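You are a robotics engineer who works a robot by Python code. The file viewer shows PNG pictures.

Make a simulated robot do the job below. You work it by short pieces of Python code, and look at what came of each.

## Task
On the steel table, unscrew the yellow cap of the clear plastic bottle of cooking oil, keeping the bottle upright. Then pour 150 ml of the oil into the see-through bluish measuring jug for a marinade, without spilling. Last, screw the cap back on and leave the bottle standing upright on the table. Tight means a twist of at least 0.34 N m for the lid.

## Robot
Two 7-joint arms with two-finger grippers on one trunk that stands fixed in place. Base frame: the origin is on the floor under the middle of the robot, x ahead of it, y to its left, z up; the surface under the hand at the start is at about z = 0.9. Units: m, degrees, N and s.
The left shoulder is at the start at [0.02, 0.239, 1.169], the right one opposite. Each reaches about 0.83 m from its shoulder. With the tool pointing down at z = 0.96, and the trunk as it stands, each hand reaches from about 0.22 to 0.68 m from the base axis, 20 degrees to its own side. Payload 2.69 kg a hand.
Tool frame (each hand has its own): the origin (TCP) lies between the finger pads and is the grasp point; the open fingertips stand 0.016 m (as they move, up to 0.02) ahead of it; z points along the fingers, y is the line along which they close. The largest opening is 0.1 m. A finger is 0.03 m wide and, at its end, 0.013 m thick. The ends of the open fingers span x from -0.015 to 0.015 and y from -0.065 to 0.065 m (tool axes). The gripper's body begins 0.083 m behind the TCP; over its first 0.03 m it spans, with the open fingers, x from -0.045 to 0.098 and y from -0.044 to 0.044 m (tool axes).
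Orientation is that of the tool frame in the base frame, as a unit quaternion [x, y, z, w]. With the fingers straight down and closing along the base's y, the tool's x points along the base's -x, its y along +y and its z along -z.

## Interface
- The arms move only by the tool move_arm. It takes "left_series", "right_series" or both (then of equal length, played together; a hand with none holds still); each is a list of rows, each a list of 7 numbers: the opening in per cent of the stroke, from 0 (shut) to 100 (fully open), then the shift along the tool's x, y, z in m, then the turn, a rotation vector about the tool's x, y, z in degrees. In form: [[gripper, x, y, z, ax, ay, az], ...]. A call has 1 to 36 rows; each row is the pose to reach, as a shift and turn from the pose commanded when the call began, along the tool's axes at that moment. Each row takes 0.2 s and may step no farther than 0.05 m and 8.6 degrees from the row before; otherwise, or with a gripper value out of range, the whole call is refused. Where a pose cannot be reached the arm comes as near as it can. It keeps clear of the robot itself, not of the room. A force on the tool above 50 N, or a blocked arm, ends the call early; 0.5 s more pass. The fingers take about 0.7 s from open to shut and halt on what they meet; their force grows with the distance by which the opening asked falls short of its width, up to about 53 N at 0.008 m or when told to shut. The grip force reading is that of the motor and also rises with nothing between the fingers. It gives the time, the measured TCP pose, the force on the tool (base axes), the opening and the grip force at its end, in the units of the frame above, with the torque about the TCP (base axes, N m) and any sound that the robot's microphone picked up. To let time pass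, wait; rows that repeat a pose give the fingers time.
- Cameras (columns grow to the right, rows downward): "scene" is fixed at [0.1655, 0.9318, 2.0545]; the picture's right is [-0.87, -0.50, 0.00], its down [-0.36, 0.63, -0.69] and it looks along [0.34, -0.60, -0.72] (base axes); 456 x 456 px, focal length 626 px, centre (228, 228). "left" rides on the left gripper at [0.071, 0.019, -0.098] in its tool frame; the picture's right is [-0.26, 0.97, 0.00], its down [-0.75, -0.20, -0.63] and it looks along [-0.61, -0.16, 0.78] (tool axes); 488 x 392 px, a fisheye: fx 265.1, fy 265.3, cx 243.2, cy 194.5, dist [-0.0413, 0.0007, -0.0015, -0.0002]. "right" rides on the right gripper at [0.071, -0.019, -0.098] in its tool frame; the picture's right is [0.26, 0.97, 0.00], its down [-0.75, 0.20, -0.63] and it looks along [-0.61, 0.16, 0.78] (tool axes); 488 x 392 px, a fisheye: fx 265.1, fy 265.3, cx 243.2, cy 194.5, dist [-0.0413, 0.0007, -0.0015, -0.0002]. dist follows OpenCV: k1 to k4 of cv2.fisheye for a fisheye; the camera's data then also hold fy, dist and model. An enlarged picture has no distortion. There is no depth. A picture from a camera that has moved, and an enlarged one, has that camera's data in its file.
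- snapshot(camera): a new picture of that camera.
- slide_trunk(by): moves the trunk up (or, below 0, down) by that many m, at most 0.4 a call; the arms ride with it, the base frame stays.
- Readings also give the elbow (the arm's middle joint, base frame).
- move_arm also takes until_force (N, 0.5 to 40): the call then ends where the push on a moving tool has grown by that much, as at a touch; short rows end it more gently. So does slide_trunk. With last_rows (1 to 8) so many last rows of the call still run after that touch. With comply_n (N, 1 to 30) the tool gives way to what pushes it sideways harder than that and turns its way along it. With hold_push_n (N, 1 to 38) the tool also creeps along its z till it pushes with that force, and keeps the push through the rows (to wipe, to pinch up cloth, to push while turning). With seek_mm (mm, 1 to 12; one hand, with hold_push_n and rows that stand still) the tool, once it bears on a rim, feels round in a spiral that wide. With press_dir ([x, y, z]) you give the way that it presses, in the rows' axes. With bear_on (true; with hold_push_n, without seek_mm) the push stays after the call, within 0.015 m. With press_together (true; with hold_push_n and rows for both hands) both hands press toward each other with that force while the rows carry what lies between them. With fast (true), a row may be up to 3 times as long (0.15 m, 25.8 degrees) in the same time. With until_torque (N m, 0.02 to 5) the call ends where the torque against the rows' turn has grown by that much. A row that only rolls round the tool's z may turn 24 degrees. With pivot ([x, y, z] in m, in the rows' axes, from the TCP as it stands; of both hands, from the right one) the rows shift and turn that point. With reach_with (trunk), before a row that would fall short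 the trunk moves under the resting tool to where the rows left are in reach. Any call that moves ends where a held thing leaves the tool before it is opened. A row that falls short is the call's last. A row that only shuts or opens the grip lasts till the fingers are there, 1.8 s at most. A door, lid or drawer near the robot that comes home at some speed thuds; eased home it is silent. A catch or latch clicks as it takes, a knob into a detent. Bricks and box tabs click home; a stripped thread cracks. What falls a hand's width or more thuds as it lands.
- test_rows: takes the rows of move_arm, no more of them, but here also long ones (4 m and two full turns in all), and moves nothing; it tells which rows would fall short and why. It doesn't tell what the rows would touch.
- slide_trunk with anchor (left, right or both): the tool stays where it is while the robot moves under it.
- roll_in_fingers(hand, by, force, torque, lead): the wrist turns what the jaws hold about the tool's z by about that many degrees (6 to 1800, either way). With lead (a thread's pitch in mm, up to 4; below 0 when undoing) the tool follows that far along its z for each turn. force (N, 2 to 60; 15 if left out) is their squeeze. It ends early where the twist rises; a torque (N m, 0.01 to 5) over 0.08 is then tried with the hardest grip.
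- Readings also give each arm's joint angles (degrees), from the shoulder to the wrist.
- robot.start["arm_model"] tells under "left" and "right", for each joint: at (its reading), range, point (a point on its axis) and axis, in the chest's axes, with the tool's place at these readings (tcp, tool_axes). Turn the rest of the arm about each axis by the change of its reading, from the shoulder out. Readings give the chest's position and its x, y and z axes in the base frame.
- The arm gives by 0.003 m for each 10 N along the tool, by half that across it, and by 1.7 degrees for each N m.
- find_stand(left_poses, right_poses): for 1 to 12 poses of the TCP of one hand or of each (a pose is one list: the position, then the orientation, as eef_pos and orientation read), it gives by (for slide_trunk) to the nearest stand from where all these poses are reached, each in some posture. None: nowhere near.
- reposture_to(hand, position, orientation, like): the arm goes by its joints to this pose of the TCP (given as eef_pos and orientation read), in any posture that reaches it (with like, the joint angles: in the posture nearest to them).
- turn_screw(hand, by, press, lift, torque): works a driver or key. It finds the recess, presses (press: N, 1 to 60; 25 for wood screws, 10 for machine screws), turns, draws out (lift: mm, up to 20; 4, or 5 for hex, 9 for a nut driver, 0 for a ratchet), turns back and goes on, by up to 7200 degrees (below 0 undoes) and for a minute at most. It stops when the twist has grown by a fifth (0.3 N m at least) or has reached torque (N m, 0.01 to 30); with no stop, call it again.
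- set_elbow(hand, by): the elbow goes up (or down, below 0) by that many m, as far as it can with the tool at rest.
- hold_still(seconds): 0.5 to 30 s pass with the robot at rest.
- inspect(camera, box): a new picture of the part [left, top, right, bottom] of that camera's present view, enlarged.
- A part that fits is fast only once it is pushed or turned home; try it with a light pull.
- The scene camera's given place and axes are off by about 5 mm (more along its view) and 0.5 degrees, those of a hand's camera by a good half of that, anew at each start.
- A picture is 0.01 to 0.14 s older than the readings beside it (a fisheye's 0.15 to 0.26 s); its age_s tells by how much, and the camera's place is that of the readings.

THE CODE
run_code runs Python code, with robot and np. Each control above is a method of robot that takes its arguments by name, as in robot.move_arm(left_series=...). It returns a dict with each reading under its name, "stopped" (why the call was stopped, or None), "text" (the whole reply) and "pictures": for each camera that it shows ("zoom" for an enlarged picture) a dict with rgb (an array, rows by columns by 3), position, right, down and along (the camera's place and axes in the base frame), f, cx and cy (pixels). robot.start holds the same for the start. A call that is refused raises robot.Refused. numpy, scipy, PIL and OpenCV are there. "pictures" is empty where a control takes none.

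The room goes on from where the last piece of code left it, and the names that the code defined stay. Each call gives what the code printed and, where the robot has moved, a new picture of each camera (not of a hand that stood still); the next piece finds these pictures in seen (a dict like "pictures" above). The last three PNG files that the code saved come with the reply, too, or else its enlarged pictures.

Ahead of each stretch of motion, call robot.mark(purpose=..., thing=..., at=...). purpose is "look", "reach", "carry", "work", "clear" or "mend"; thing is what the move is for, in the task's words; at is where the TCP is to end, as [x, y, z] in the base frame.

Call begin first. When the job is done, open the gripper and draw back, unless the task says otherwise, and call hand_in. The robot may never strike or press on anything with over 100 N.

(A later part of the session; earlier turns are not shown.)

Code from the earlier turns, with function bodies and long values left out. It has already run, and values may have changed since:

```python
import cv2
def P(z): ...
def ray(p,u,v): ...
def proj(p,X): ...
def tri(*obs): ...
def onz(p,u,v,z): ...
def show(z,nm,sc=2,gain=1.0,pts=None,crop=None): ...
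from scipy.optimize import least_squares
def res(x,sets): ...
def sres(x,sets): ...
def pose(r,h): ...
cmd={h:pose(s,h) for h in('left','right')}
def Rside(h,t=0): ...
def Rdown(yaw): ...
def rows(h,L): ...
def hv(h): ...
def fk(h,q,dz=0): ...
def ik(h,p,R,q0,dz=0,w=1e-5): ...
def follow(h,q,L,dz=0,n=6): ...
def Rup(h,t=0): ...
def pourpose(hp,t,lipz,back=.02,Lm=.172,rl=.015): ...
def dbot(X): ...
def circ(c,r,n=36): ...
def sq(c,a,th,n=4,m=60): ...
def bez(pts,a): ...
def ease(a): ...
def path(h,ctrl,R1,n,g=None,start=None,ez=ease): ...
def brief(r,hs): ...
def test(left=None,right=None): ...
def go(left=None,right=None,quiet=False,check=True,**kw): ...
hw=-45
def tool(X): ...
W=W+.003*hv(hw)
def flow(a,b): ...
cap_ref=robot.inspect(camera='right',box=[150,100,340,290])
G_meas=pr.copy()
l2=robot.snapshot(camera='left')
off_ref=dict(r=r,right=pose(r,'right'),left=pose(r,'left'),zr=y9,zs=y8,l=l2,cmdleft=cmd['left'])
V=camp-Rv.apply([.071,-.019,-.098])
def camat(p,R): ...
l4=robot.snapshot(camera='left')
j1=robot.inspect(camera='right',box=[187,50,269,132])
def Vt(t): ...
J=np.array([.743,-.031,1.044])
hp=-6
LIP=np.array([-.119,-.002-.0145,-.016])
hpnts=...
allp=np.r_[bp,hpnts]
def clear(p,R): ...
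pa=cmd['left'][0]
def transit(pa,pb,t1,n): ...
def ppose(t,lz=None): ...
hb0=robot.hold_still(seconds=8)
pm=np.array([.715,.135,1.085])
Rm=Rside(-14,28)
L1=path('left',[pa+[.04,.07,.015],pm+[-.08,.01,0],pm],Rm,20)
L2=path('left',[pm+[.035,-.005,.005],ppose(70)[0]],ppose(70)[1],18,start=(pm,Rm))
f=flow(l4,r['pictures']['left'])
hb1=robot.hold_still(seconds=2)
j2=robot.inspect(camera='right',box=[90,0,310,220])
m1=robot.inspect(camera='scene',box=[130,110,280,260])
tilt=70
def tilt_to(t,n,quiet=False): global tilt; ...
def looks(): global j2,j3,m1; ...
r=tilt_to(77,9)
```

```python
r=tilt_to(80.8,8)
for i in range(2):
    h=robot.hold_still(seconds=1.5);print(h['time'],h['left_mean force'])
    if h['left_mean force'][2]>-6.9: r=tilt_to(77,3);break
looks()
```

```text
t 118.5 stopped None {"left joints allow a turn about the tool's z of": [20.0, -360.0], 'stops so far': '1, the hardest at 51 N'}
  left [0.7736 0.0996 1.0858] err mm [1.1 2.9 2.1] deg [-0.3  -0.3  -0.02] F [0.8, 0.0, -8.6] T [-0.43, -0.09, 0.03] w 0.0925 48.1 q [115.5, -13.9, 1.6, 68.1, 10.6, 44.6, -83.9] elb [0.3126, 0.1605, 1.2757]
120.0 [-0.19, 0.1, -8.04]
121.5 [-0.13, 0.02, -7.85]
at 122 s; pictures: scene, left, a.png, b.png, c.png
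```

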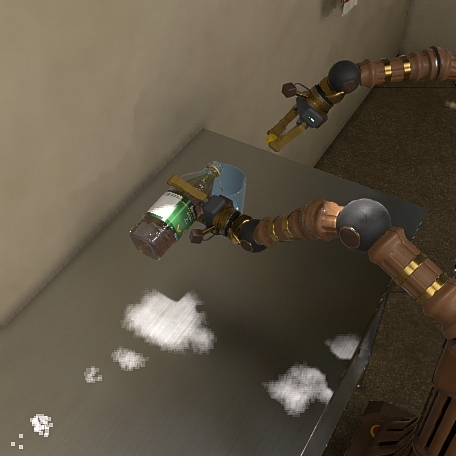

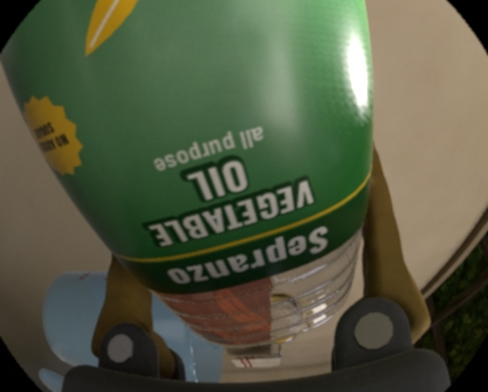

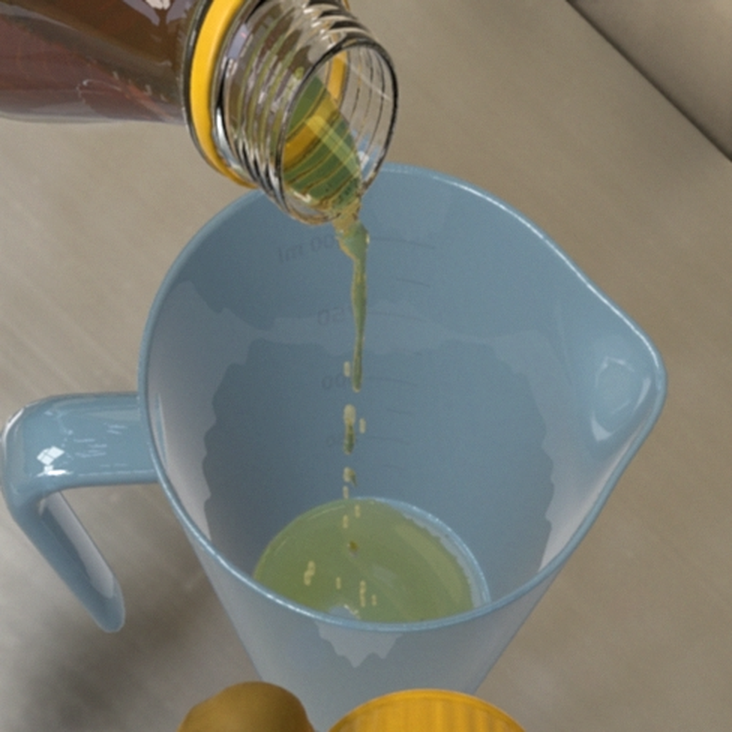

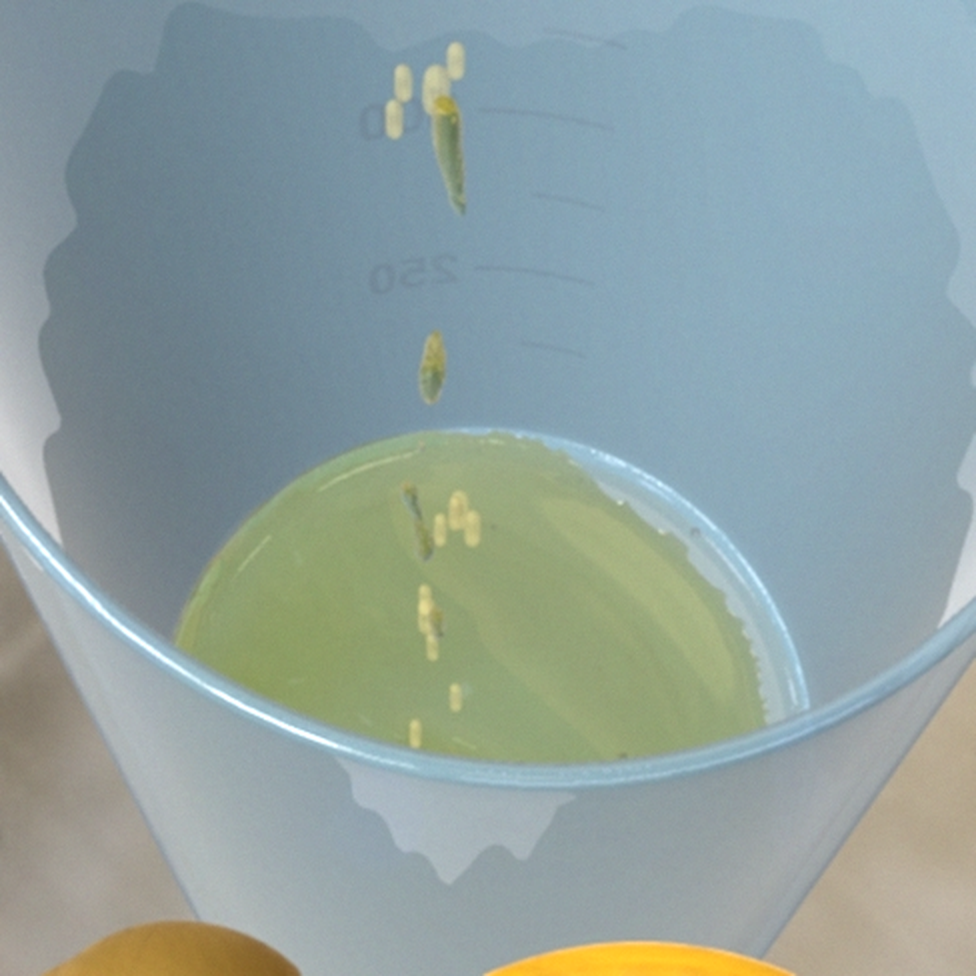

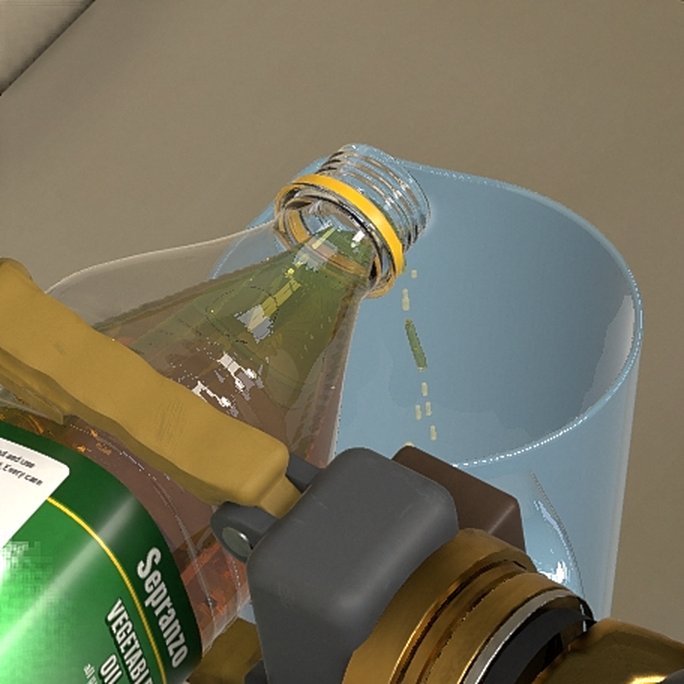

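```python
def edge(z=None):
    z=z or robot.inspect(camera='right',box=[187,50,269,132]);im=P(z)['rgb'].astype(float)
    d=im[:,:,1]-im[:,:,2];out=[]
    for c in(165,278,320):
        col=d[130:260,c-3:c+4].mean(1);k=[i for i in range(1,120) if (col[i:i+8]>2).all()]
        out.append(2*(130+k[0]) if k else None)
    return out
log=[]
def watch(T):
    h=robot.hold_still(seconds=T);e=edge();log.append((h['time'],T,h['left_mean force'][2],e));print(log[-1],'ml',round((8.01+h['left_mean force'][2])/9.81/.92*1000));return h['left_mean force'][2],e
r=tilt_to(82.0,4)
for i in range(4):
    f,e=watch(1.5)
    if f>-6.95 or (e[1] and e[1]<385): break
looks()
```

```text
t 126.6 stopped None {"left joints allow a turn about the tool's z of": [20.0, -360.0], 'stops so far': '1, the hardest at 51 N'}
  left [0.7745 0.0993 1.0854] err mm [2.  2.5 0.3] deg [-0.12 -0.44  0.46] F [0.7, -0.2, -7.1] T [-0.36, -0.11, 0.0] w 0.0925 48.2 q [115.5, -14.5, 0.9, 67.8, 11.6, 44.4, -85.1] elb [0.3138, 0.1577, 1.2769]
(128.1, 1.5, -7.7, [432, 410, 442]) ml 34
(129.7, 1.5, -7.52, [428, 404, 434]) ml 54
(131.2, 1.5, -7.17, [420, 398, 430]) ml 93
(132.8, 1.5, -7.55, [420, 398, 430]) ml 51
at 133 s; pictures: scene, a.png, b.png, c.png
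```

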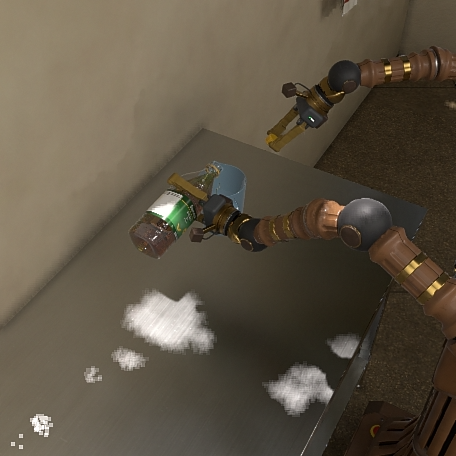

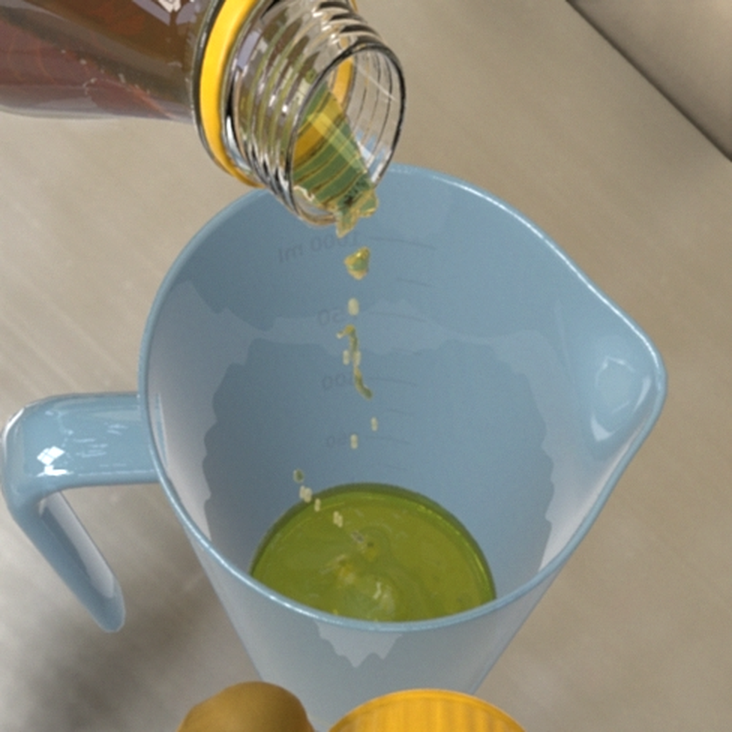

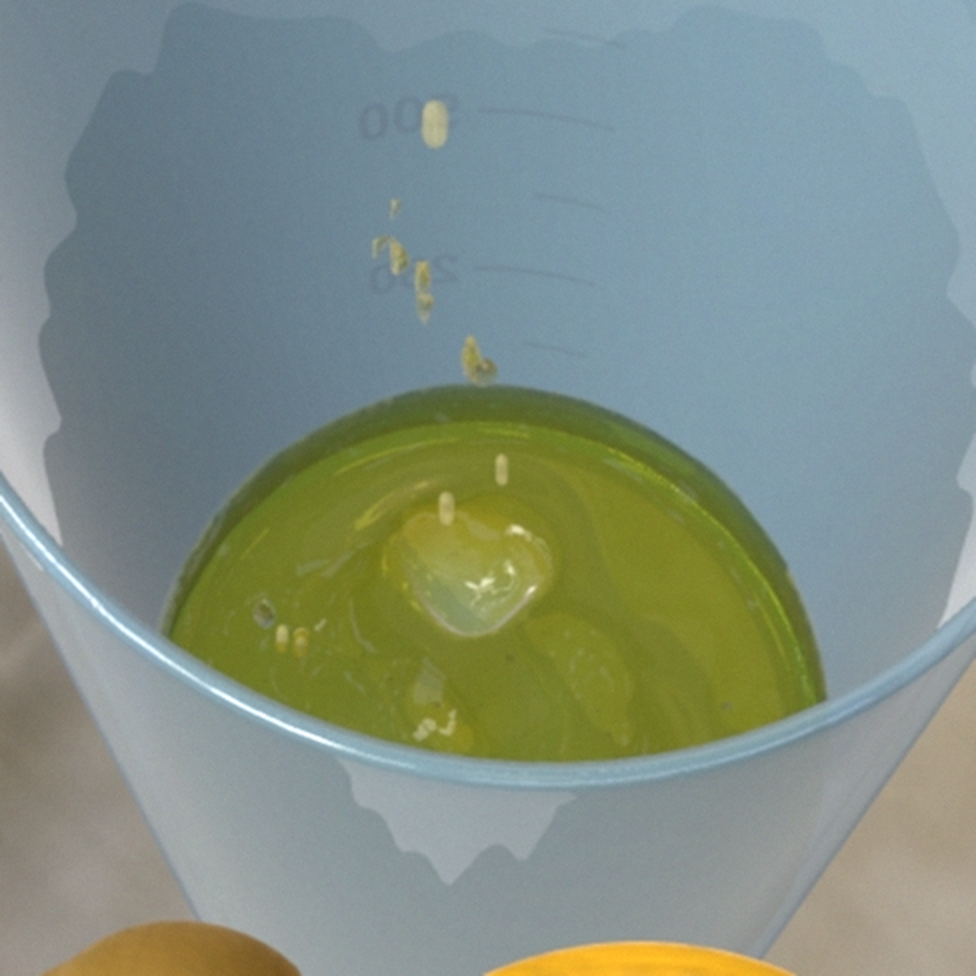

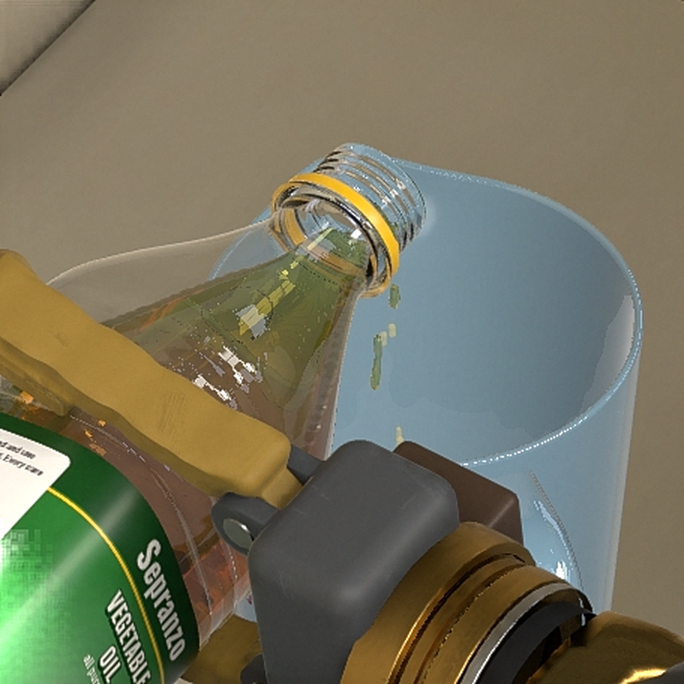

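```python
r=tilt_to(83.2,4,quiet=True)
e=edge();print(e)
for i in range(22):
    f,e=watch(1.0 if e[1]>364 else .5)
    lev=np.median([e[0]-23,e[1],e[2]-32])
    if lev<=356 or np.mean([x[2] for x in log[-4:]])>-6.55: break
else: print('slow')
r=tilt_to(77,5)
robot.hold_still(seconds=1.5)
h2=robot.hold_still(seconds=12);print(h2['left_mean force'],(8.01+h2['left_mean force'][2])/9.81/.92*1000,edge())
looks()
```

```text
[410, 384, 416]
(138.9, 1.0, -7.19, [406, 384, 414]) ml 91
(140.0, 1.0, -7.17, [400, 376, 408]) ml 93
(141.1, 1.0, -7.25, [400, 376, 406]) ml 84
(142.1, 1.0, -6.81, [394, 366, 400]) ml 133
(143.2, 1.0, -6.86, [390, 368, 396]) ml 127
(144.2, 1.0, -6.87, [390, 368, 398]) ml 126
(145.3, 1.0, -6.55, [390, 364, 394]) ml 162
(145.8, 0.5, -6.97, [388, 364, 394]) ml 115
(146.4, 0.5, -6.84, [388, 360, 394]) ml 130
(147.0, 0.5, -6.82, [384, 360, 390]) ml 132
(147.6, 0.5, -7.11, [382, 356, 384]) ml 100
t 148.9 stopped None {"left joints allow a turn about the tool's z of": [30.0, -360.0], 'stops so far': '1, the hardest at 51 N'}
  left [0.7724 0.0992 1.0812] err mm [-0.1  2.9  0.9] deg [-0.02 -0.41  0.39] F [0.3, 0.2, -6.5] T [-0.4, -0.09, 0.03] w 0.0925 47.6 q [114.9, -11.2, 6.1, 67.8, 10.0, 45.3, -85.4] elb [0.32, 0.175, 1.2757]
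[0.01, 0.02, -6.71] 144.04112928245354 [386, 362, 394]
at 162 s; pictures: scene, left, a.png, b.png, c.png
```

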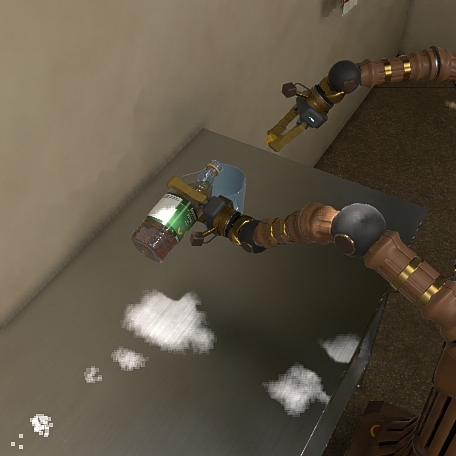

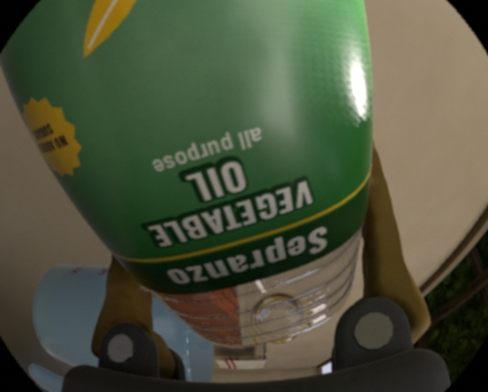

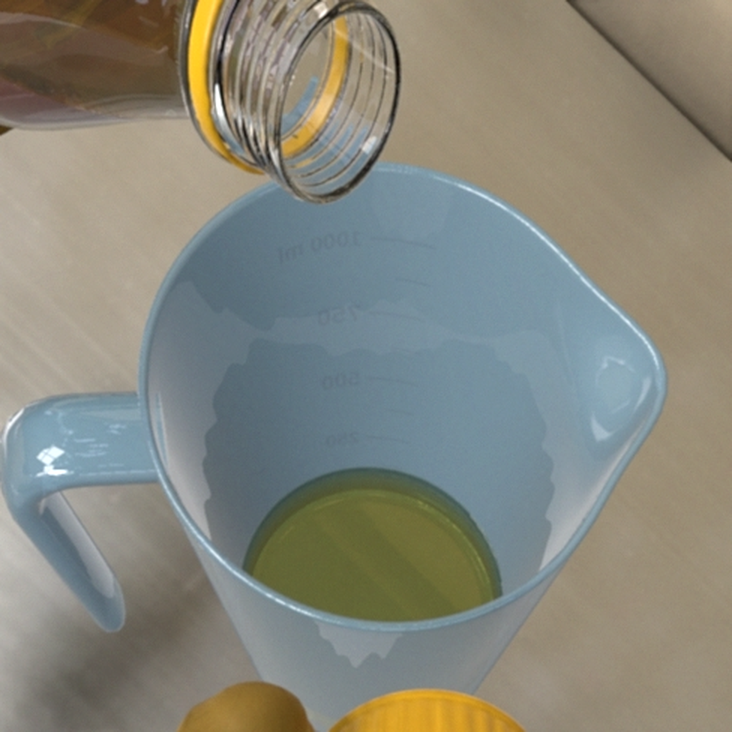

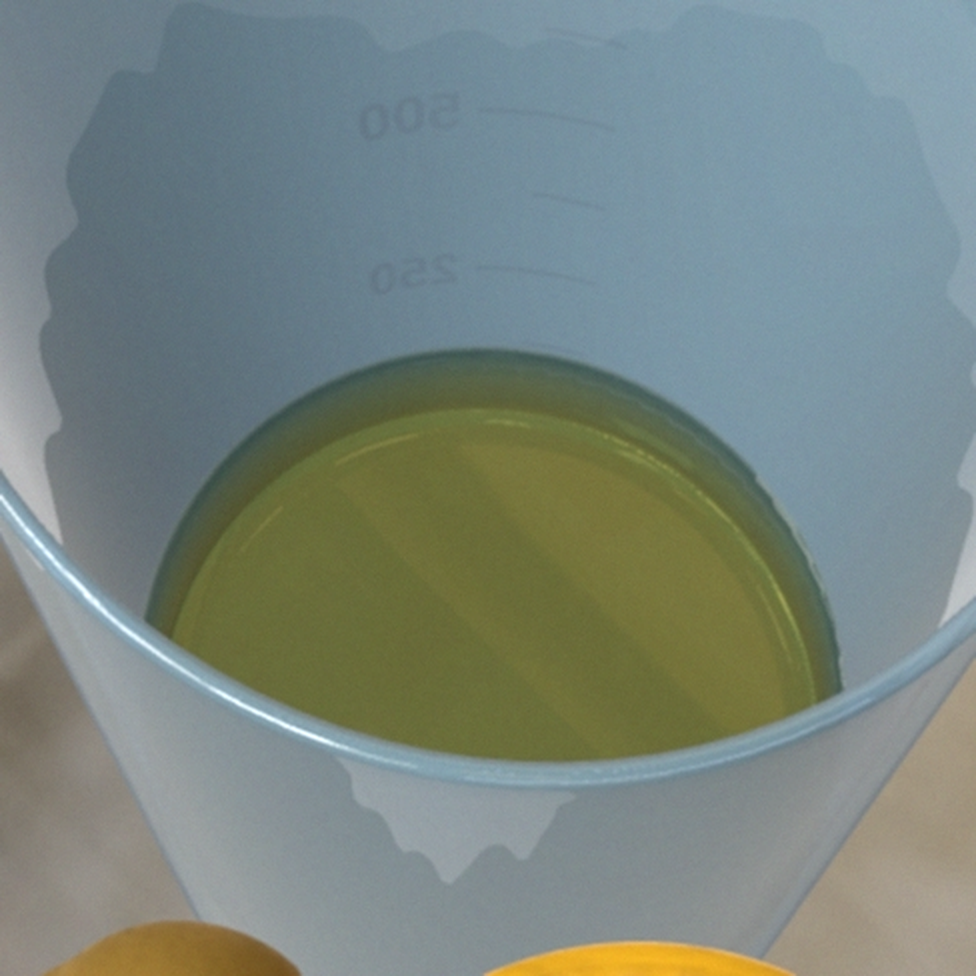

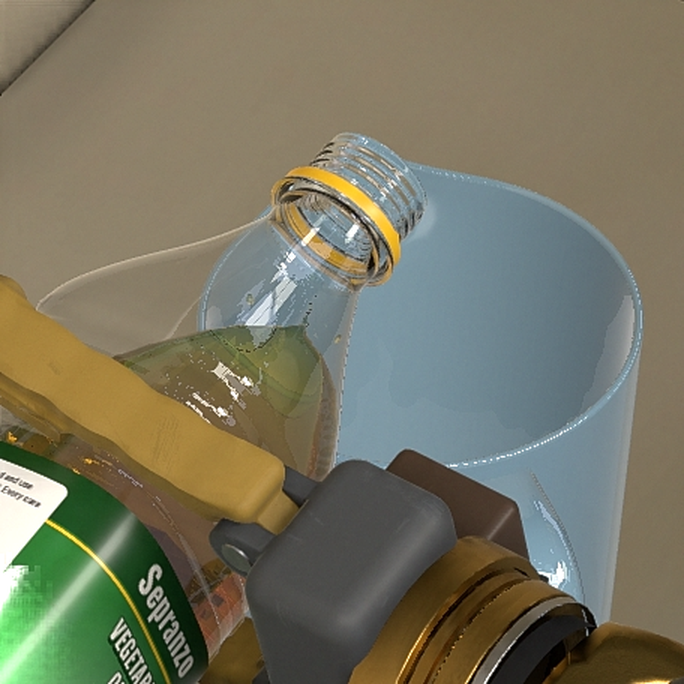

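```python
h3=robot.hold_still(seconds=20);print(h3['left_mean force'],h3['right_mean force'],h2['right_mean force'],hb0['right_mean force'])
def cone(z,u,v,t=0):
    best=None
    for h in np.arange(.88,1.05,.0001):
        X=onz(z,u,v,h);a=(h-.905)/.14;c=np.array([.7435,-.0287])*(1-a)+a*np.array([.744,-.0301]);rr=.0484+a*(.0593-.0484)+t
        e=abs(np.linalg.norm(X[:2]-c)-rr)
        if best is None or e<best[0]:best=(e,h)
    return round(best[1],4)
print('floor ring',[cone(j1,u/2,v/2) for u,v in((320,463),(480,425),(560,435),(640,467))])
print('oil',[cone(j1,(u-2)/2,(v-2)/2) for u,v in((330,383),(480,347),(556,356),(640,385))])
for t in(0,.002):
    hs=np.array([cone(j1,550/2,v/2,t) for v in(345,273,195,114,30)]);rr=.0484+(hs-.905)/.14*.0109
    print(t,hs,np.diff(hs)*np.pi*((rr[1:]+rr[:-1])/2)**2*1e6)
s6=robot.inspect(camera='scene',box=[184,160,260,240]);show(s6,'a',2,1.7)
s7=robot.inspect(camera='right',box=[110,0,360,250]);show(s7,'b',2,1.6)
```

```text
[-0.02, -0.03, -6.7] [0.02, -0.01, -0.05] [-0.04, -0.03, -0.05] [0.03, -0.03, 0.05]
floor ring [np.float64(0.9053), np.float64(0.9049), np.float64(0.905), np.float64(0.9049)]
oil [np.float64(0.9234), np.float64(0.9241), np.float64(0.9238), np.float64(0.9238)]
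0 [0.9257 0.9411 0.9564 0.971  0.9848] [123.9261 129.0047 128.6963 126.7753]
0.002 [0.9226 0.9382 0.9536 0.9683 0.9822] [124.3795 128.738  128.5324 126.7214]
at 182 s; pictures: scene, a.png, b.png
```

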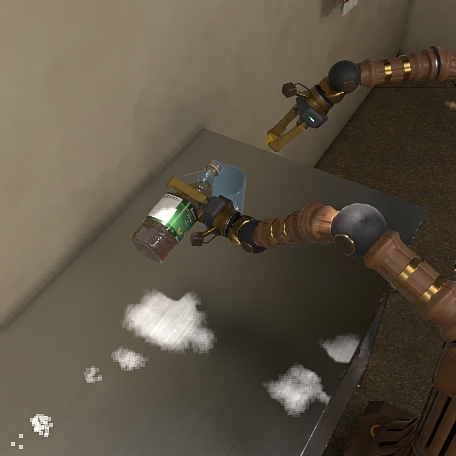

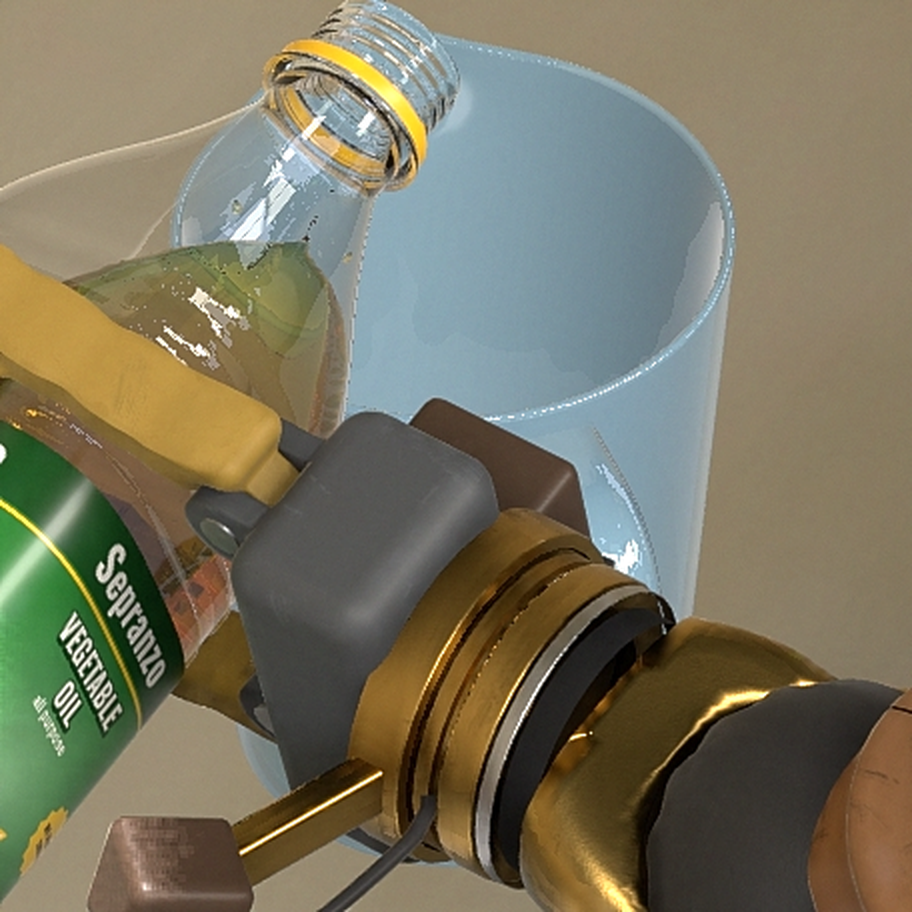

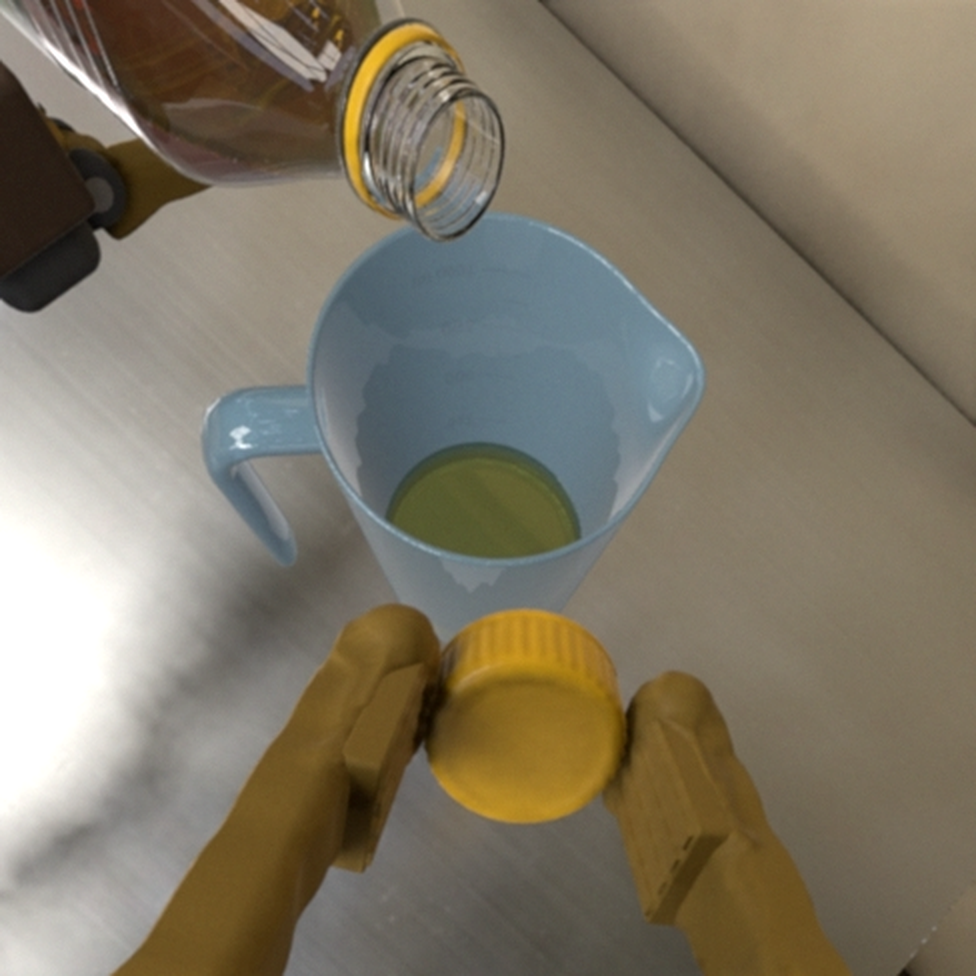

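```python
print(flow(l2,robot.snapshot(camera='left')))
pb=cmd['left'][0];Wd=W.copy();Wd[2]=1.0535
n=36;Lp=[]
for a in np.linspace(0,1,n+1)[1:]:
    e=ease(a);p=bez([pb,pb+[-.03,.05,.02],np.array([.66,.19,1.085]),Wd+[.01,.03,.03],Wd+[0,0,.025],Wd],e)
    k=max(0,1-e/.88)
    Lp.append((69,p,Rside(hw+(hp-hw)*ease(k),77*k**1.7)))
po,Ro=off_ref['right'];H=np.r_[po[:2],1.218]
Rp=[(20,*cmd['right'])]*14+path('right',[(H+V)/2+[0,0,.05],H+[.01,-.01,.04],H],Ro,22)
print(np.min([clear(p,R) for g,p,R in Lp[:-1]],0),[round(clear(p,R)[2],3) for g,p,R in Lp[18:]])
dd=[np.linalg.norm((p+R.apply(allp))[:,None]-(q+Q.apply(np.r_[hpnts*[1,.7,1],circ([0,0,.024],.019,12)]))[None],axis=2).min().round(3) for (g,p,R),(_,q,Q) in zip(Lp,Rp)];print(dd)
assert min(dd)>.015 and np.min([clear(p,R)[:2] for g,p,R in Lp])>.014
robot.mark(purpose='carry',thing='bottle of cooking oil',at=Wd.tolist())
r=go(Lp,Rp)
h=robot.hold_still(seconds=1);brief(h,['left','right'])
print(flow(l2,robot.snapshot(camera='left')),off_ref['left'][0],po)
y9=robot.inspect(camera='right',box=[150,60,340,250])
y8=robot.inspect(camera='scene',box=[270,150,350,230])
show(y9,'b',2,1.5);show(y8,'a',2,1.3)
```

```text
[(-3.4, 1.2, 0.98), (-2.7, 0.7, 0.97), (-3.1, 2.9, 0.5)]
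[0.0187 0.0169 0.0007 0.1079] [np.float64(0.025), np.float64(0.023), np.float64(0.022), np.float64(0.022), np.float64(0.021), np.float64(0.02), np.float64(0.018), np.float64(0.017), np.float64(0.015), np.float64(0.013), np.float64(0.01), np.float64(0.008), np.float64(0.006), np.float64(0.004), np.float64(0.003), np.float64(0.001), np.float64(0.001), np.float64(0.001)]
[np.float64(0.109), np.float64(0.109), np.float64(0.108), np.float64(0.108), np.float64(0.108), np.float64(0.108), np.float64(0.109), np.float64(0.111), np.float64(0.113), np.float64(0.116), np.float64(0.12), np.float64(0.125), np.float64(0.131), np.float64(0.137), np.float64(0.142), np.float64(0.144), np.float64(0.138), np.float64(0.127), np.float64(0.118), np.float64(0.105), np.float64(0.093), np.float64(0.076), np.float64(0.058), np.float64(0.04), np.float64(0.027), np.float64(0.023), np.float64(0.028), np.float64(0.027), np.float64(0.027), np.float64(0.027), np.float64(0.026), np.float64(0.025), np.float64(0.024), np.float64(0.023), np.float64(0.022), np.float64(0.021)]
t 190.6 stopped None {"left joints allow a turn about the tool's z of": [130.0, -340.0], "right joints allow a turn about the tool's z of": [290.0, -10.0], 'stops so far': '1, the hardest at 51 N'}
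  left [0.5052 0.0158 1.0529] err mm [ 0.7  1.4 -0.6] deg [ 0.55 -0.58  0.36] F [0.2, 0.2, -3.1] T [-0.09, -0.06, 0.01] w 0.0925 47.5 q [117.0, 23.8, 34.5, 123.0, -40.2, 61.4, -31.3] elb [0.3016, 0.3532, 1.2835]
  right [0.4908 0.0229 1.2178] err mm [-1.5  0.1 -0.2] deg [ 0.03 -0.11 -0.  ] F [0.3, -0.3, 0.2] T [0.02, 0.02, 0.0] w 0.0357 52.5 q [129.8, -2.3, 71.1, 54.3, -47.4, -97.7, -161.9] elb [0.2739, -0.1981, 1.3667]
t 191.6 stopped None {'left_mean force': [0.16, 0.01, -3.07], 'right_mean force': [-0.12, 0.03, -0.06], 'stops so far': '1, the hardest at 51 N'}
  left [0.5052 0.0158 1.0529] err mm [ 0.7  1.4 -0.6] deg [ 0.43 -0.44  0.54] F [0.3, 0.8, -3.2] T [-0.12, -0.05, 0.01] w 0.0925 47.2 q [117.0, 23.8, 34.5, 123.0, -40.2, 61.4, -31.3] elb [0.3016, 0.3532, 1.2835]
  right [0.4911 0.0227 1.2177] err mm [-1.2 -0.1 -0.3] deg [ 0.03 -0.11 -0.11] F [-0.4, -0.5, 0.5] T [0.01, -0.02, -0.03] w 0.0357 52.8 q [129.8, -2.2, 71.0, 54.3, -47.4, -97.7, -161.9] elb [0.2739, -0.1981, 1.3667]
[(-3.6, 0.9, 0.98), (-2.7, 0.7, 0.98), (-1.9, 2.2, 0.95)] [0.5071 0.0145 1.0528] [0.4923 0.0228 1.1911]
at 192 s; pictures: scene, right, left, b.png, a.png
```

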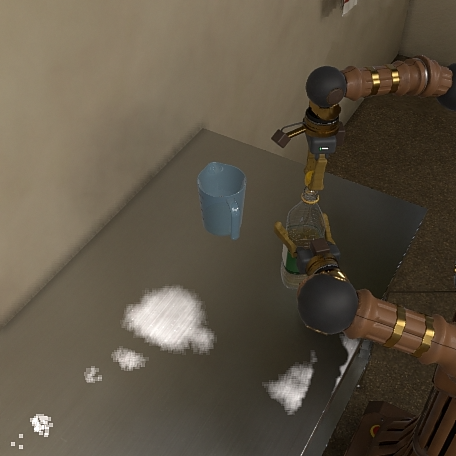

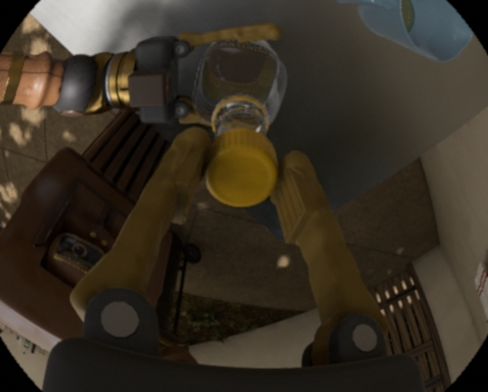

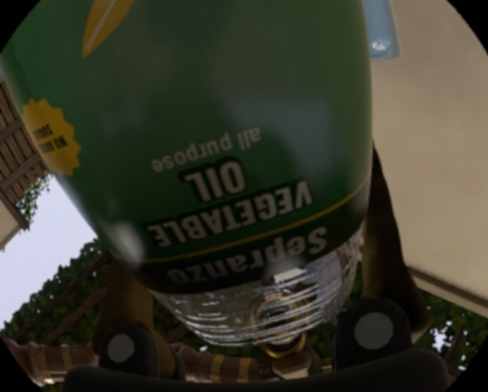

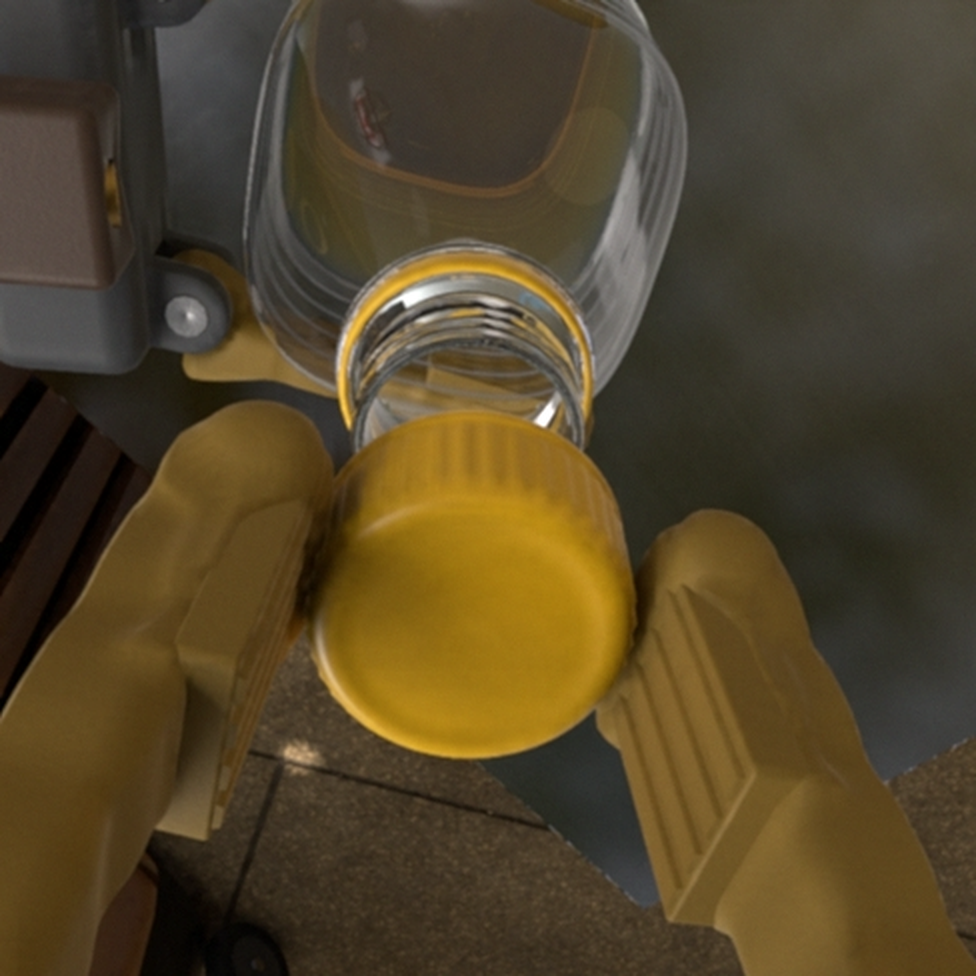

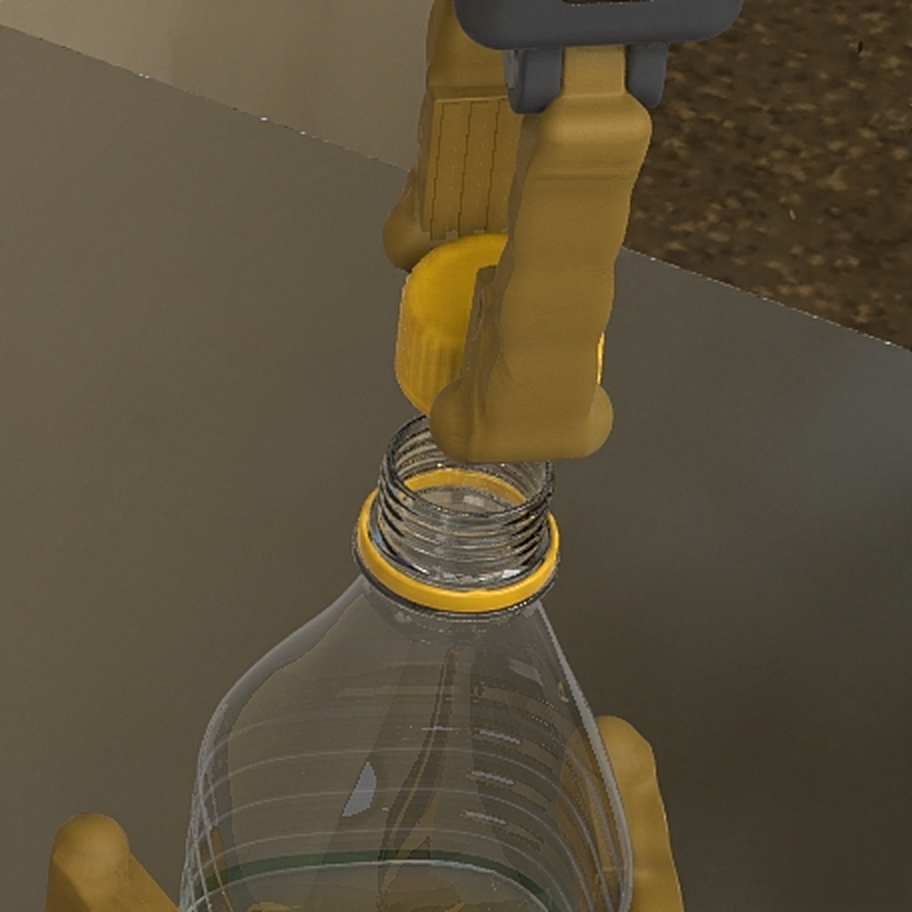

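```python
def ringfit(z,pts,zz=1.150):
    return least_squares(lambda x:res([x[0],x[1],zz,x[2]],[(z,np.array(pts)/2)]),[.49,.02,.019]).x
a_=ringfit(off_ref['zr'],[(316,205),(330,165),(365,125),(410,101),(465,92),(520,99),(570,127),(605,170),(622,220)])
b_=ringfit(y9,[(335,370),(343,320),(372,277),(415,249),(465,240),(515,249),(560,279),(587,322),(595,370)])
print(a_,b_,b_-a_)
show(off_ref['zs'],'a',4,1.3,crop=[160,220,300,330]);show(y8,'b',4,1.3,crop=[160,220,300,330])
A=P(off_ref['zs'])['rgb'];Bq=P(y8)['rgb']
T=A[272:320,178:235];m=cv2.matchTemplate(cv2.resize(Bq,None,fx=4,fy=4),cv2.resize(T,None,fx=4,fy=4),cv2.TM_CCOEFF_NORMED);_,mx,_,(x,y)=cv2.minMaxLoc(m);du,dv=x/4-178,y/4-272;print(mx,du,dv,onz(y8,230+du,280+dv,1.15)-onz(y8,230,280,1.15))
T=A[175:255,185:235];m=cv2.matchTemplate(cv2.resize(Bq,None,fx=4,fy=4),cv2.resize(T,None,fx=4,fy=4),cv2.TM_CCOEFF_NORMED);_,mx,_,(x,y)=cv2.minMaxLoc(m);du,dv=x/4-185,y/4-175;print(mx,du,dv,onz(y8,210+du,215+dv,1.18+.0266)-onz(y8,210,215,1.18))
```

```text
[0.4878 0.0248 0.0196] [0.4912 0.0282 0.0197] [0.0035 0.0034 0.0001]
0.804688036441803 -3.5 1.0 [0.0009 0.0011 0.    ]
0.9719828367233276 9.0 -56.25 [-0.0004 -0.0009  0.0266]
at 192 s; pictures: a.png, b.png
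```

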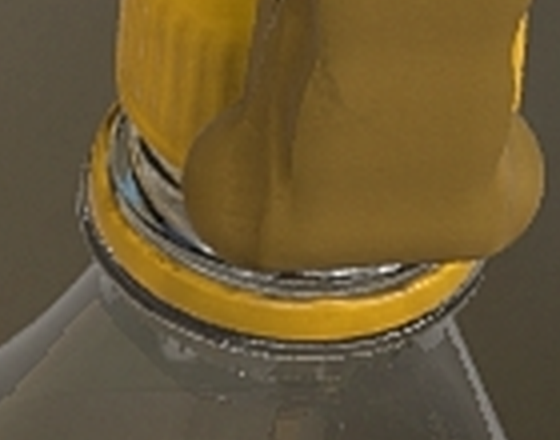

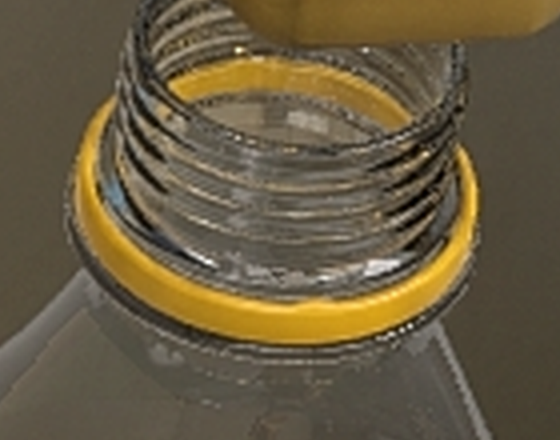

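```python
capA=ringfit(cap_ref,[(303,375),(305,415),(325,470),(365,512),(420,540),(480,548),(540,538),(600,508),(640,462),(658,405)],1.173)
for zz in(1.146,1.15): print('cap on: ring-cap',zz,ringfit(cap_ref,[(322,260),(338,215),(375,172),(425,145),(485,136),(545,146),(600,178),(638,225),(651,275)],zz)-capA)
pr,Rr_=pose(h,'right')
cpts=[(310,605),(311,640),(330,690),(370,728),(420,751),(475,757),(530,747),(580,720),(618,675),(636,615)]
capB=ringfit(y9,cpts,pr[2]-.0061);print(capB,pr)
for zz in(1.146,1.15): print('now: ring-cap',zz,ringfit(y9,[(335,370),(343,320),(372,277),(415,249),(465,240),(515,249),(560,279),(587,322),(595,370)],zz)-capB)
mp=[(354,425),(365,388),(392,358),(430,341),(470,336),(515,344),(552,366),(577,398),(586,435)]
for zz in(1.170,1.174): print('now: mouth-cap',zz,ringfit(y9,mp,zz)-capB)
for z_,ps in((cap_ref,(G_meas,Rdown(0))),(y9,(pr,Rr_))): print(ps[1].inv().apply(P(z_)['position']-ps[0]),ps[1].inv().apply(P(z_)['along']),ps[1].apply([0,0,1]))
show(y9,'b',2,1.5,pts=np.r_[circ([capB[0],capB[1],pr[2]-.0061],.019),circ([capB[0],capB[1],1.148],.0198),circ([capB[0],capB[1],1.172],.016)])
```

```text
cap on: ring-cap 1.146 [0.0005 0.0008 0.0016]
cap on: ring-cap 1.15 [-0.0017  0.0002  0.001 ]
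[0.489  0.0237 0.0182] [0.4911 0.0227 1.2177]
now: ring-cap 1.146 [0.0011 0.0032 0.002 ]
now: ring-cap 1.15 [0.0022 0.0045 0.0015]
now: mouth-cap 1.17 [ 0.001   0.0019 -0.0018]
now: mouth-cap 1.174 [ 0.0023  0.0034 -0.0022]
[ 0.0718 -0.0171 -0.101 ] [-0.6071  0.1612  0.7781] [ 0.  0. -1.]
[ 0.0722 -0.0208 -0.0997] [-0.6085  0.1623  0.7768] [ 0.0039  0.0075 -1.    ]
at 192 s; pictures: b.png
```

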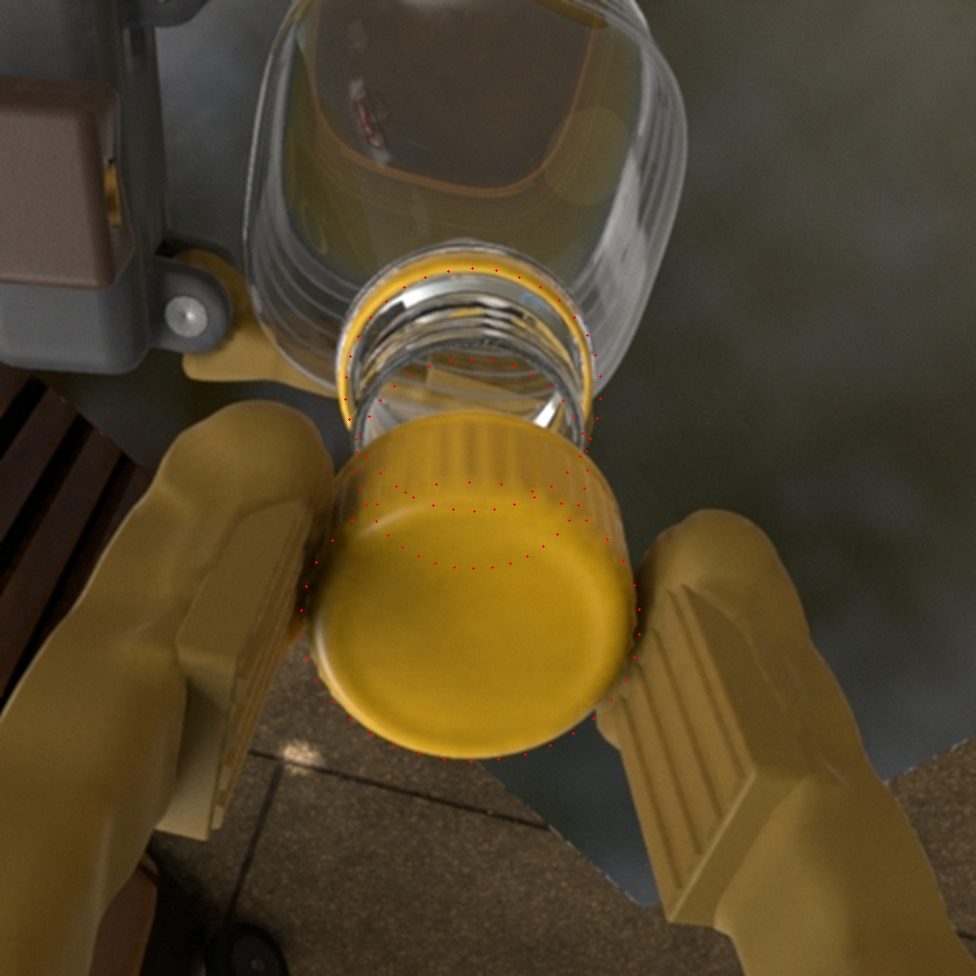

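```python
tgt=pr[:2]+[.0013,.0021]
Rc=Rdown(215.1);print((Rc*Ro.inv()).as_rotvec(degrees=True))
H1=np.r_[cmd['right'][0][:2]+[.0013,.0021],1.203]
robot.mark(purpose='carry',thing='yellow cap',at=[float(tgt[0]),float(tgt[1]),1.188])
r=go(right=path('right',[H1+[0,0,.005],H1],Ro,5))
e=tgt-pose(r,'right')[0][:2];print(e)
H2=H1+np.r_[np.clip(e,-.001,.001)*.7,0]
L=[(20,np.r_[H2[:2],z],Ro) for z in np.arange(1.201,1.1829,-.002)]
r=go(right=L,until_force=5)
print(r['text'])
y9=robot.inspect(camera='right',box=[150,100,340,290])
y8=robot.inspect(camera='scene',box=[270,150,350,230])
show(y9,'b',2,1.3);show(y8,'a',2,1.3)
```

```text
[-0.3969  0.1148  0.1869]
t 193.0 stopped None {"right joints allow a turn about the tool's z of": [280.0, -10.0], 'stops so far': '1, the hardest at 51 N'}
  right [0.4921 0.0253 1.2042] err mm [-1.5  0.4  1.2] deg [-0.07 -0.14 -0.11] F [-0.2, 0.2, -0.2] T [-0.01, 0.03, 0.03] w 0.0357 52.7 q [128.9, -1.9, 70.4, 56.4, -47.8, -95.6, -161.1] elb [0.2776, -0.2004, 1.3604]
[ 0.0003 -0.0005]
t 195.4 stopped None {"right joints allow a turn about the tool's z of": [270.0, -10.0], 'stops so far': '1, the hardest at 51 N'}
  right [0.4923 0.0245 1.1858] err mm [-1.5 -0.1  2.8] deg [ 0.36 -0.01 -0.11] F [-1.1, 1.1, 4.2] T [0.19, 0.07, -0.04] w 0.0357 53.1 q [128.0, -0.7, 69.7, 59.8, -48.1, -92.6, -159.9] elb [0.2819, -0.2062, 1.3586]
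time: 195.4
left_eef_pos: [0.505, 0.0154, 1.0528]
left_orientation: [0.273, 0.652, -0.265, 0.656]
left_ft_force: [1.1, -1.4, -1.1]
left_torque: [-0.11, -0.1, 0.02]
left_grip_width: 0.0925
left_grasp_force: 47.4
left_joint angles: [117.0, 23.7, 34.5, 122.9, -40.1, 61.4, -31.3]
left_elbow: [0.301, 0.3513, 1.2835]
right_eef_pos: [0.4923, 0.0245, 1.1858]
right_orientation: [0.954, 0.299, 0.003, -0.006]
right_ft_force: [-1.1, 1.1, 4.2]
right_torque: [0.19, 0.07, -0.04]
right_grip_width: 0.0357
right_grasp_force: 53.1
right_joint angles: [128.0, -0.7, 69.7, 59.8, -48.1, -92.6, -159.9]
right_elbow: [0.2819, -0.2062, 1.3586]
right joints allow a turn about the tool's z of: [270.0, -10.0]
trunk travel left (down, up): [-0.395, 0.295]
chest position: [0.019, 0.0007, 1.1676]
chest axes: [[0.9999, 0.0, -0.0173], [0.0, 1.0, -0.0001], [0.0173, 0.0001, 0.9999]]
stops so far: 1, the hardest at 51 N
at 195 s; pictures: scene, right, left, b.png, a.png
```

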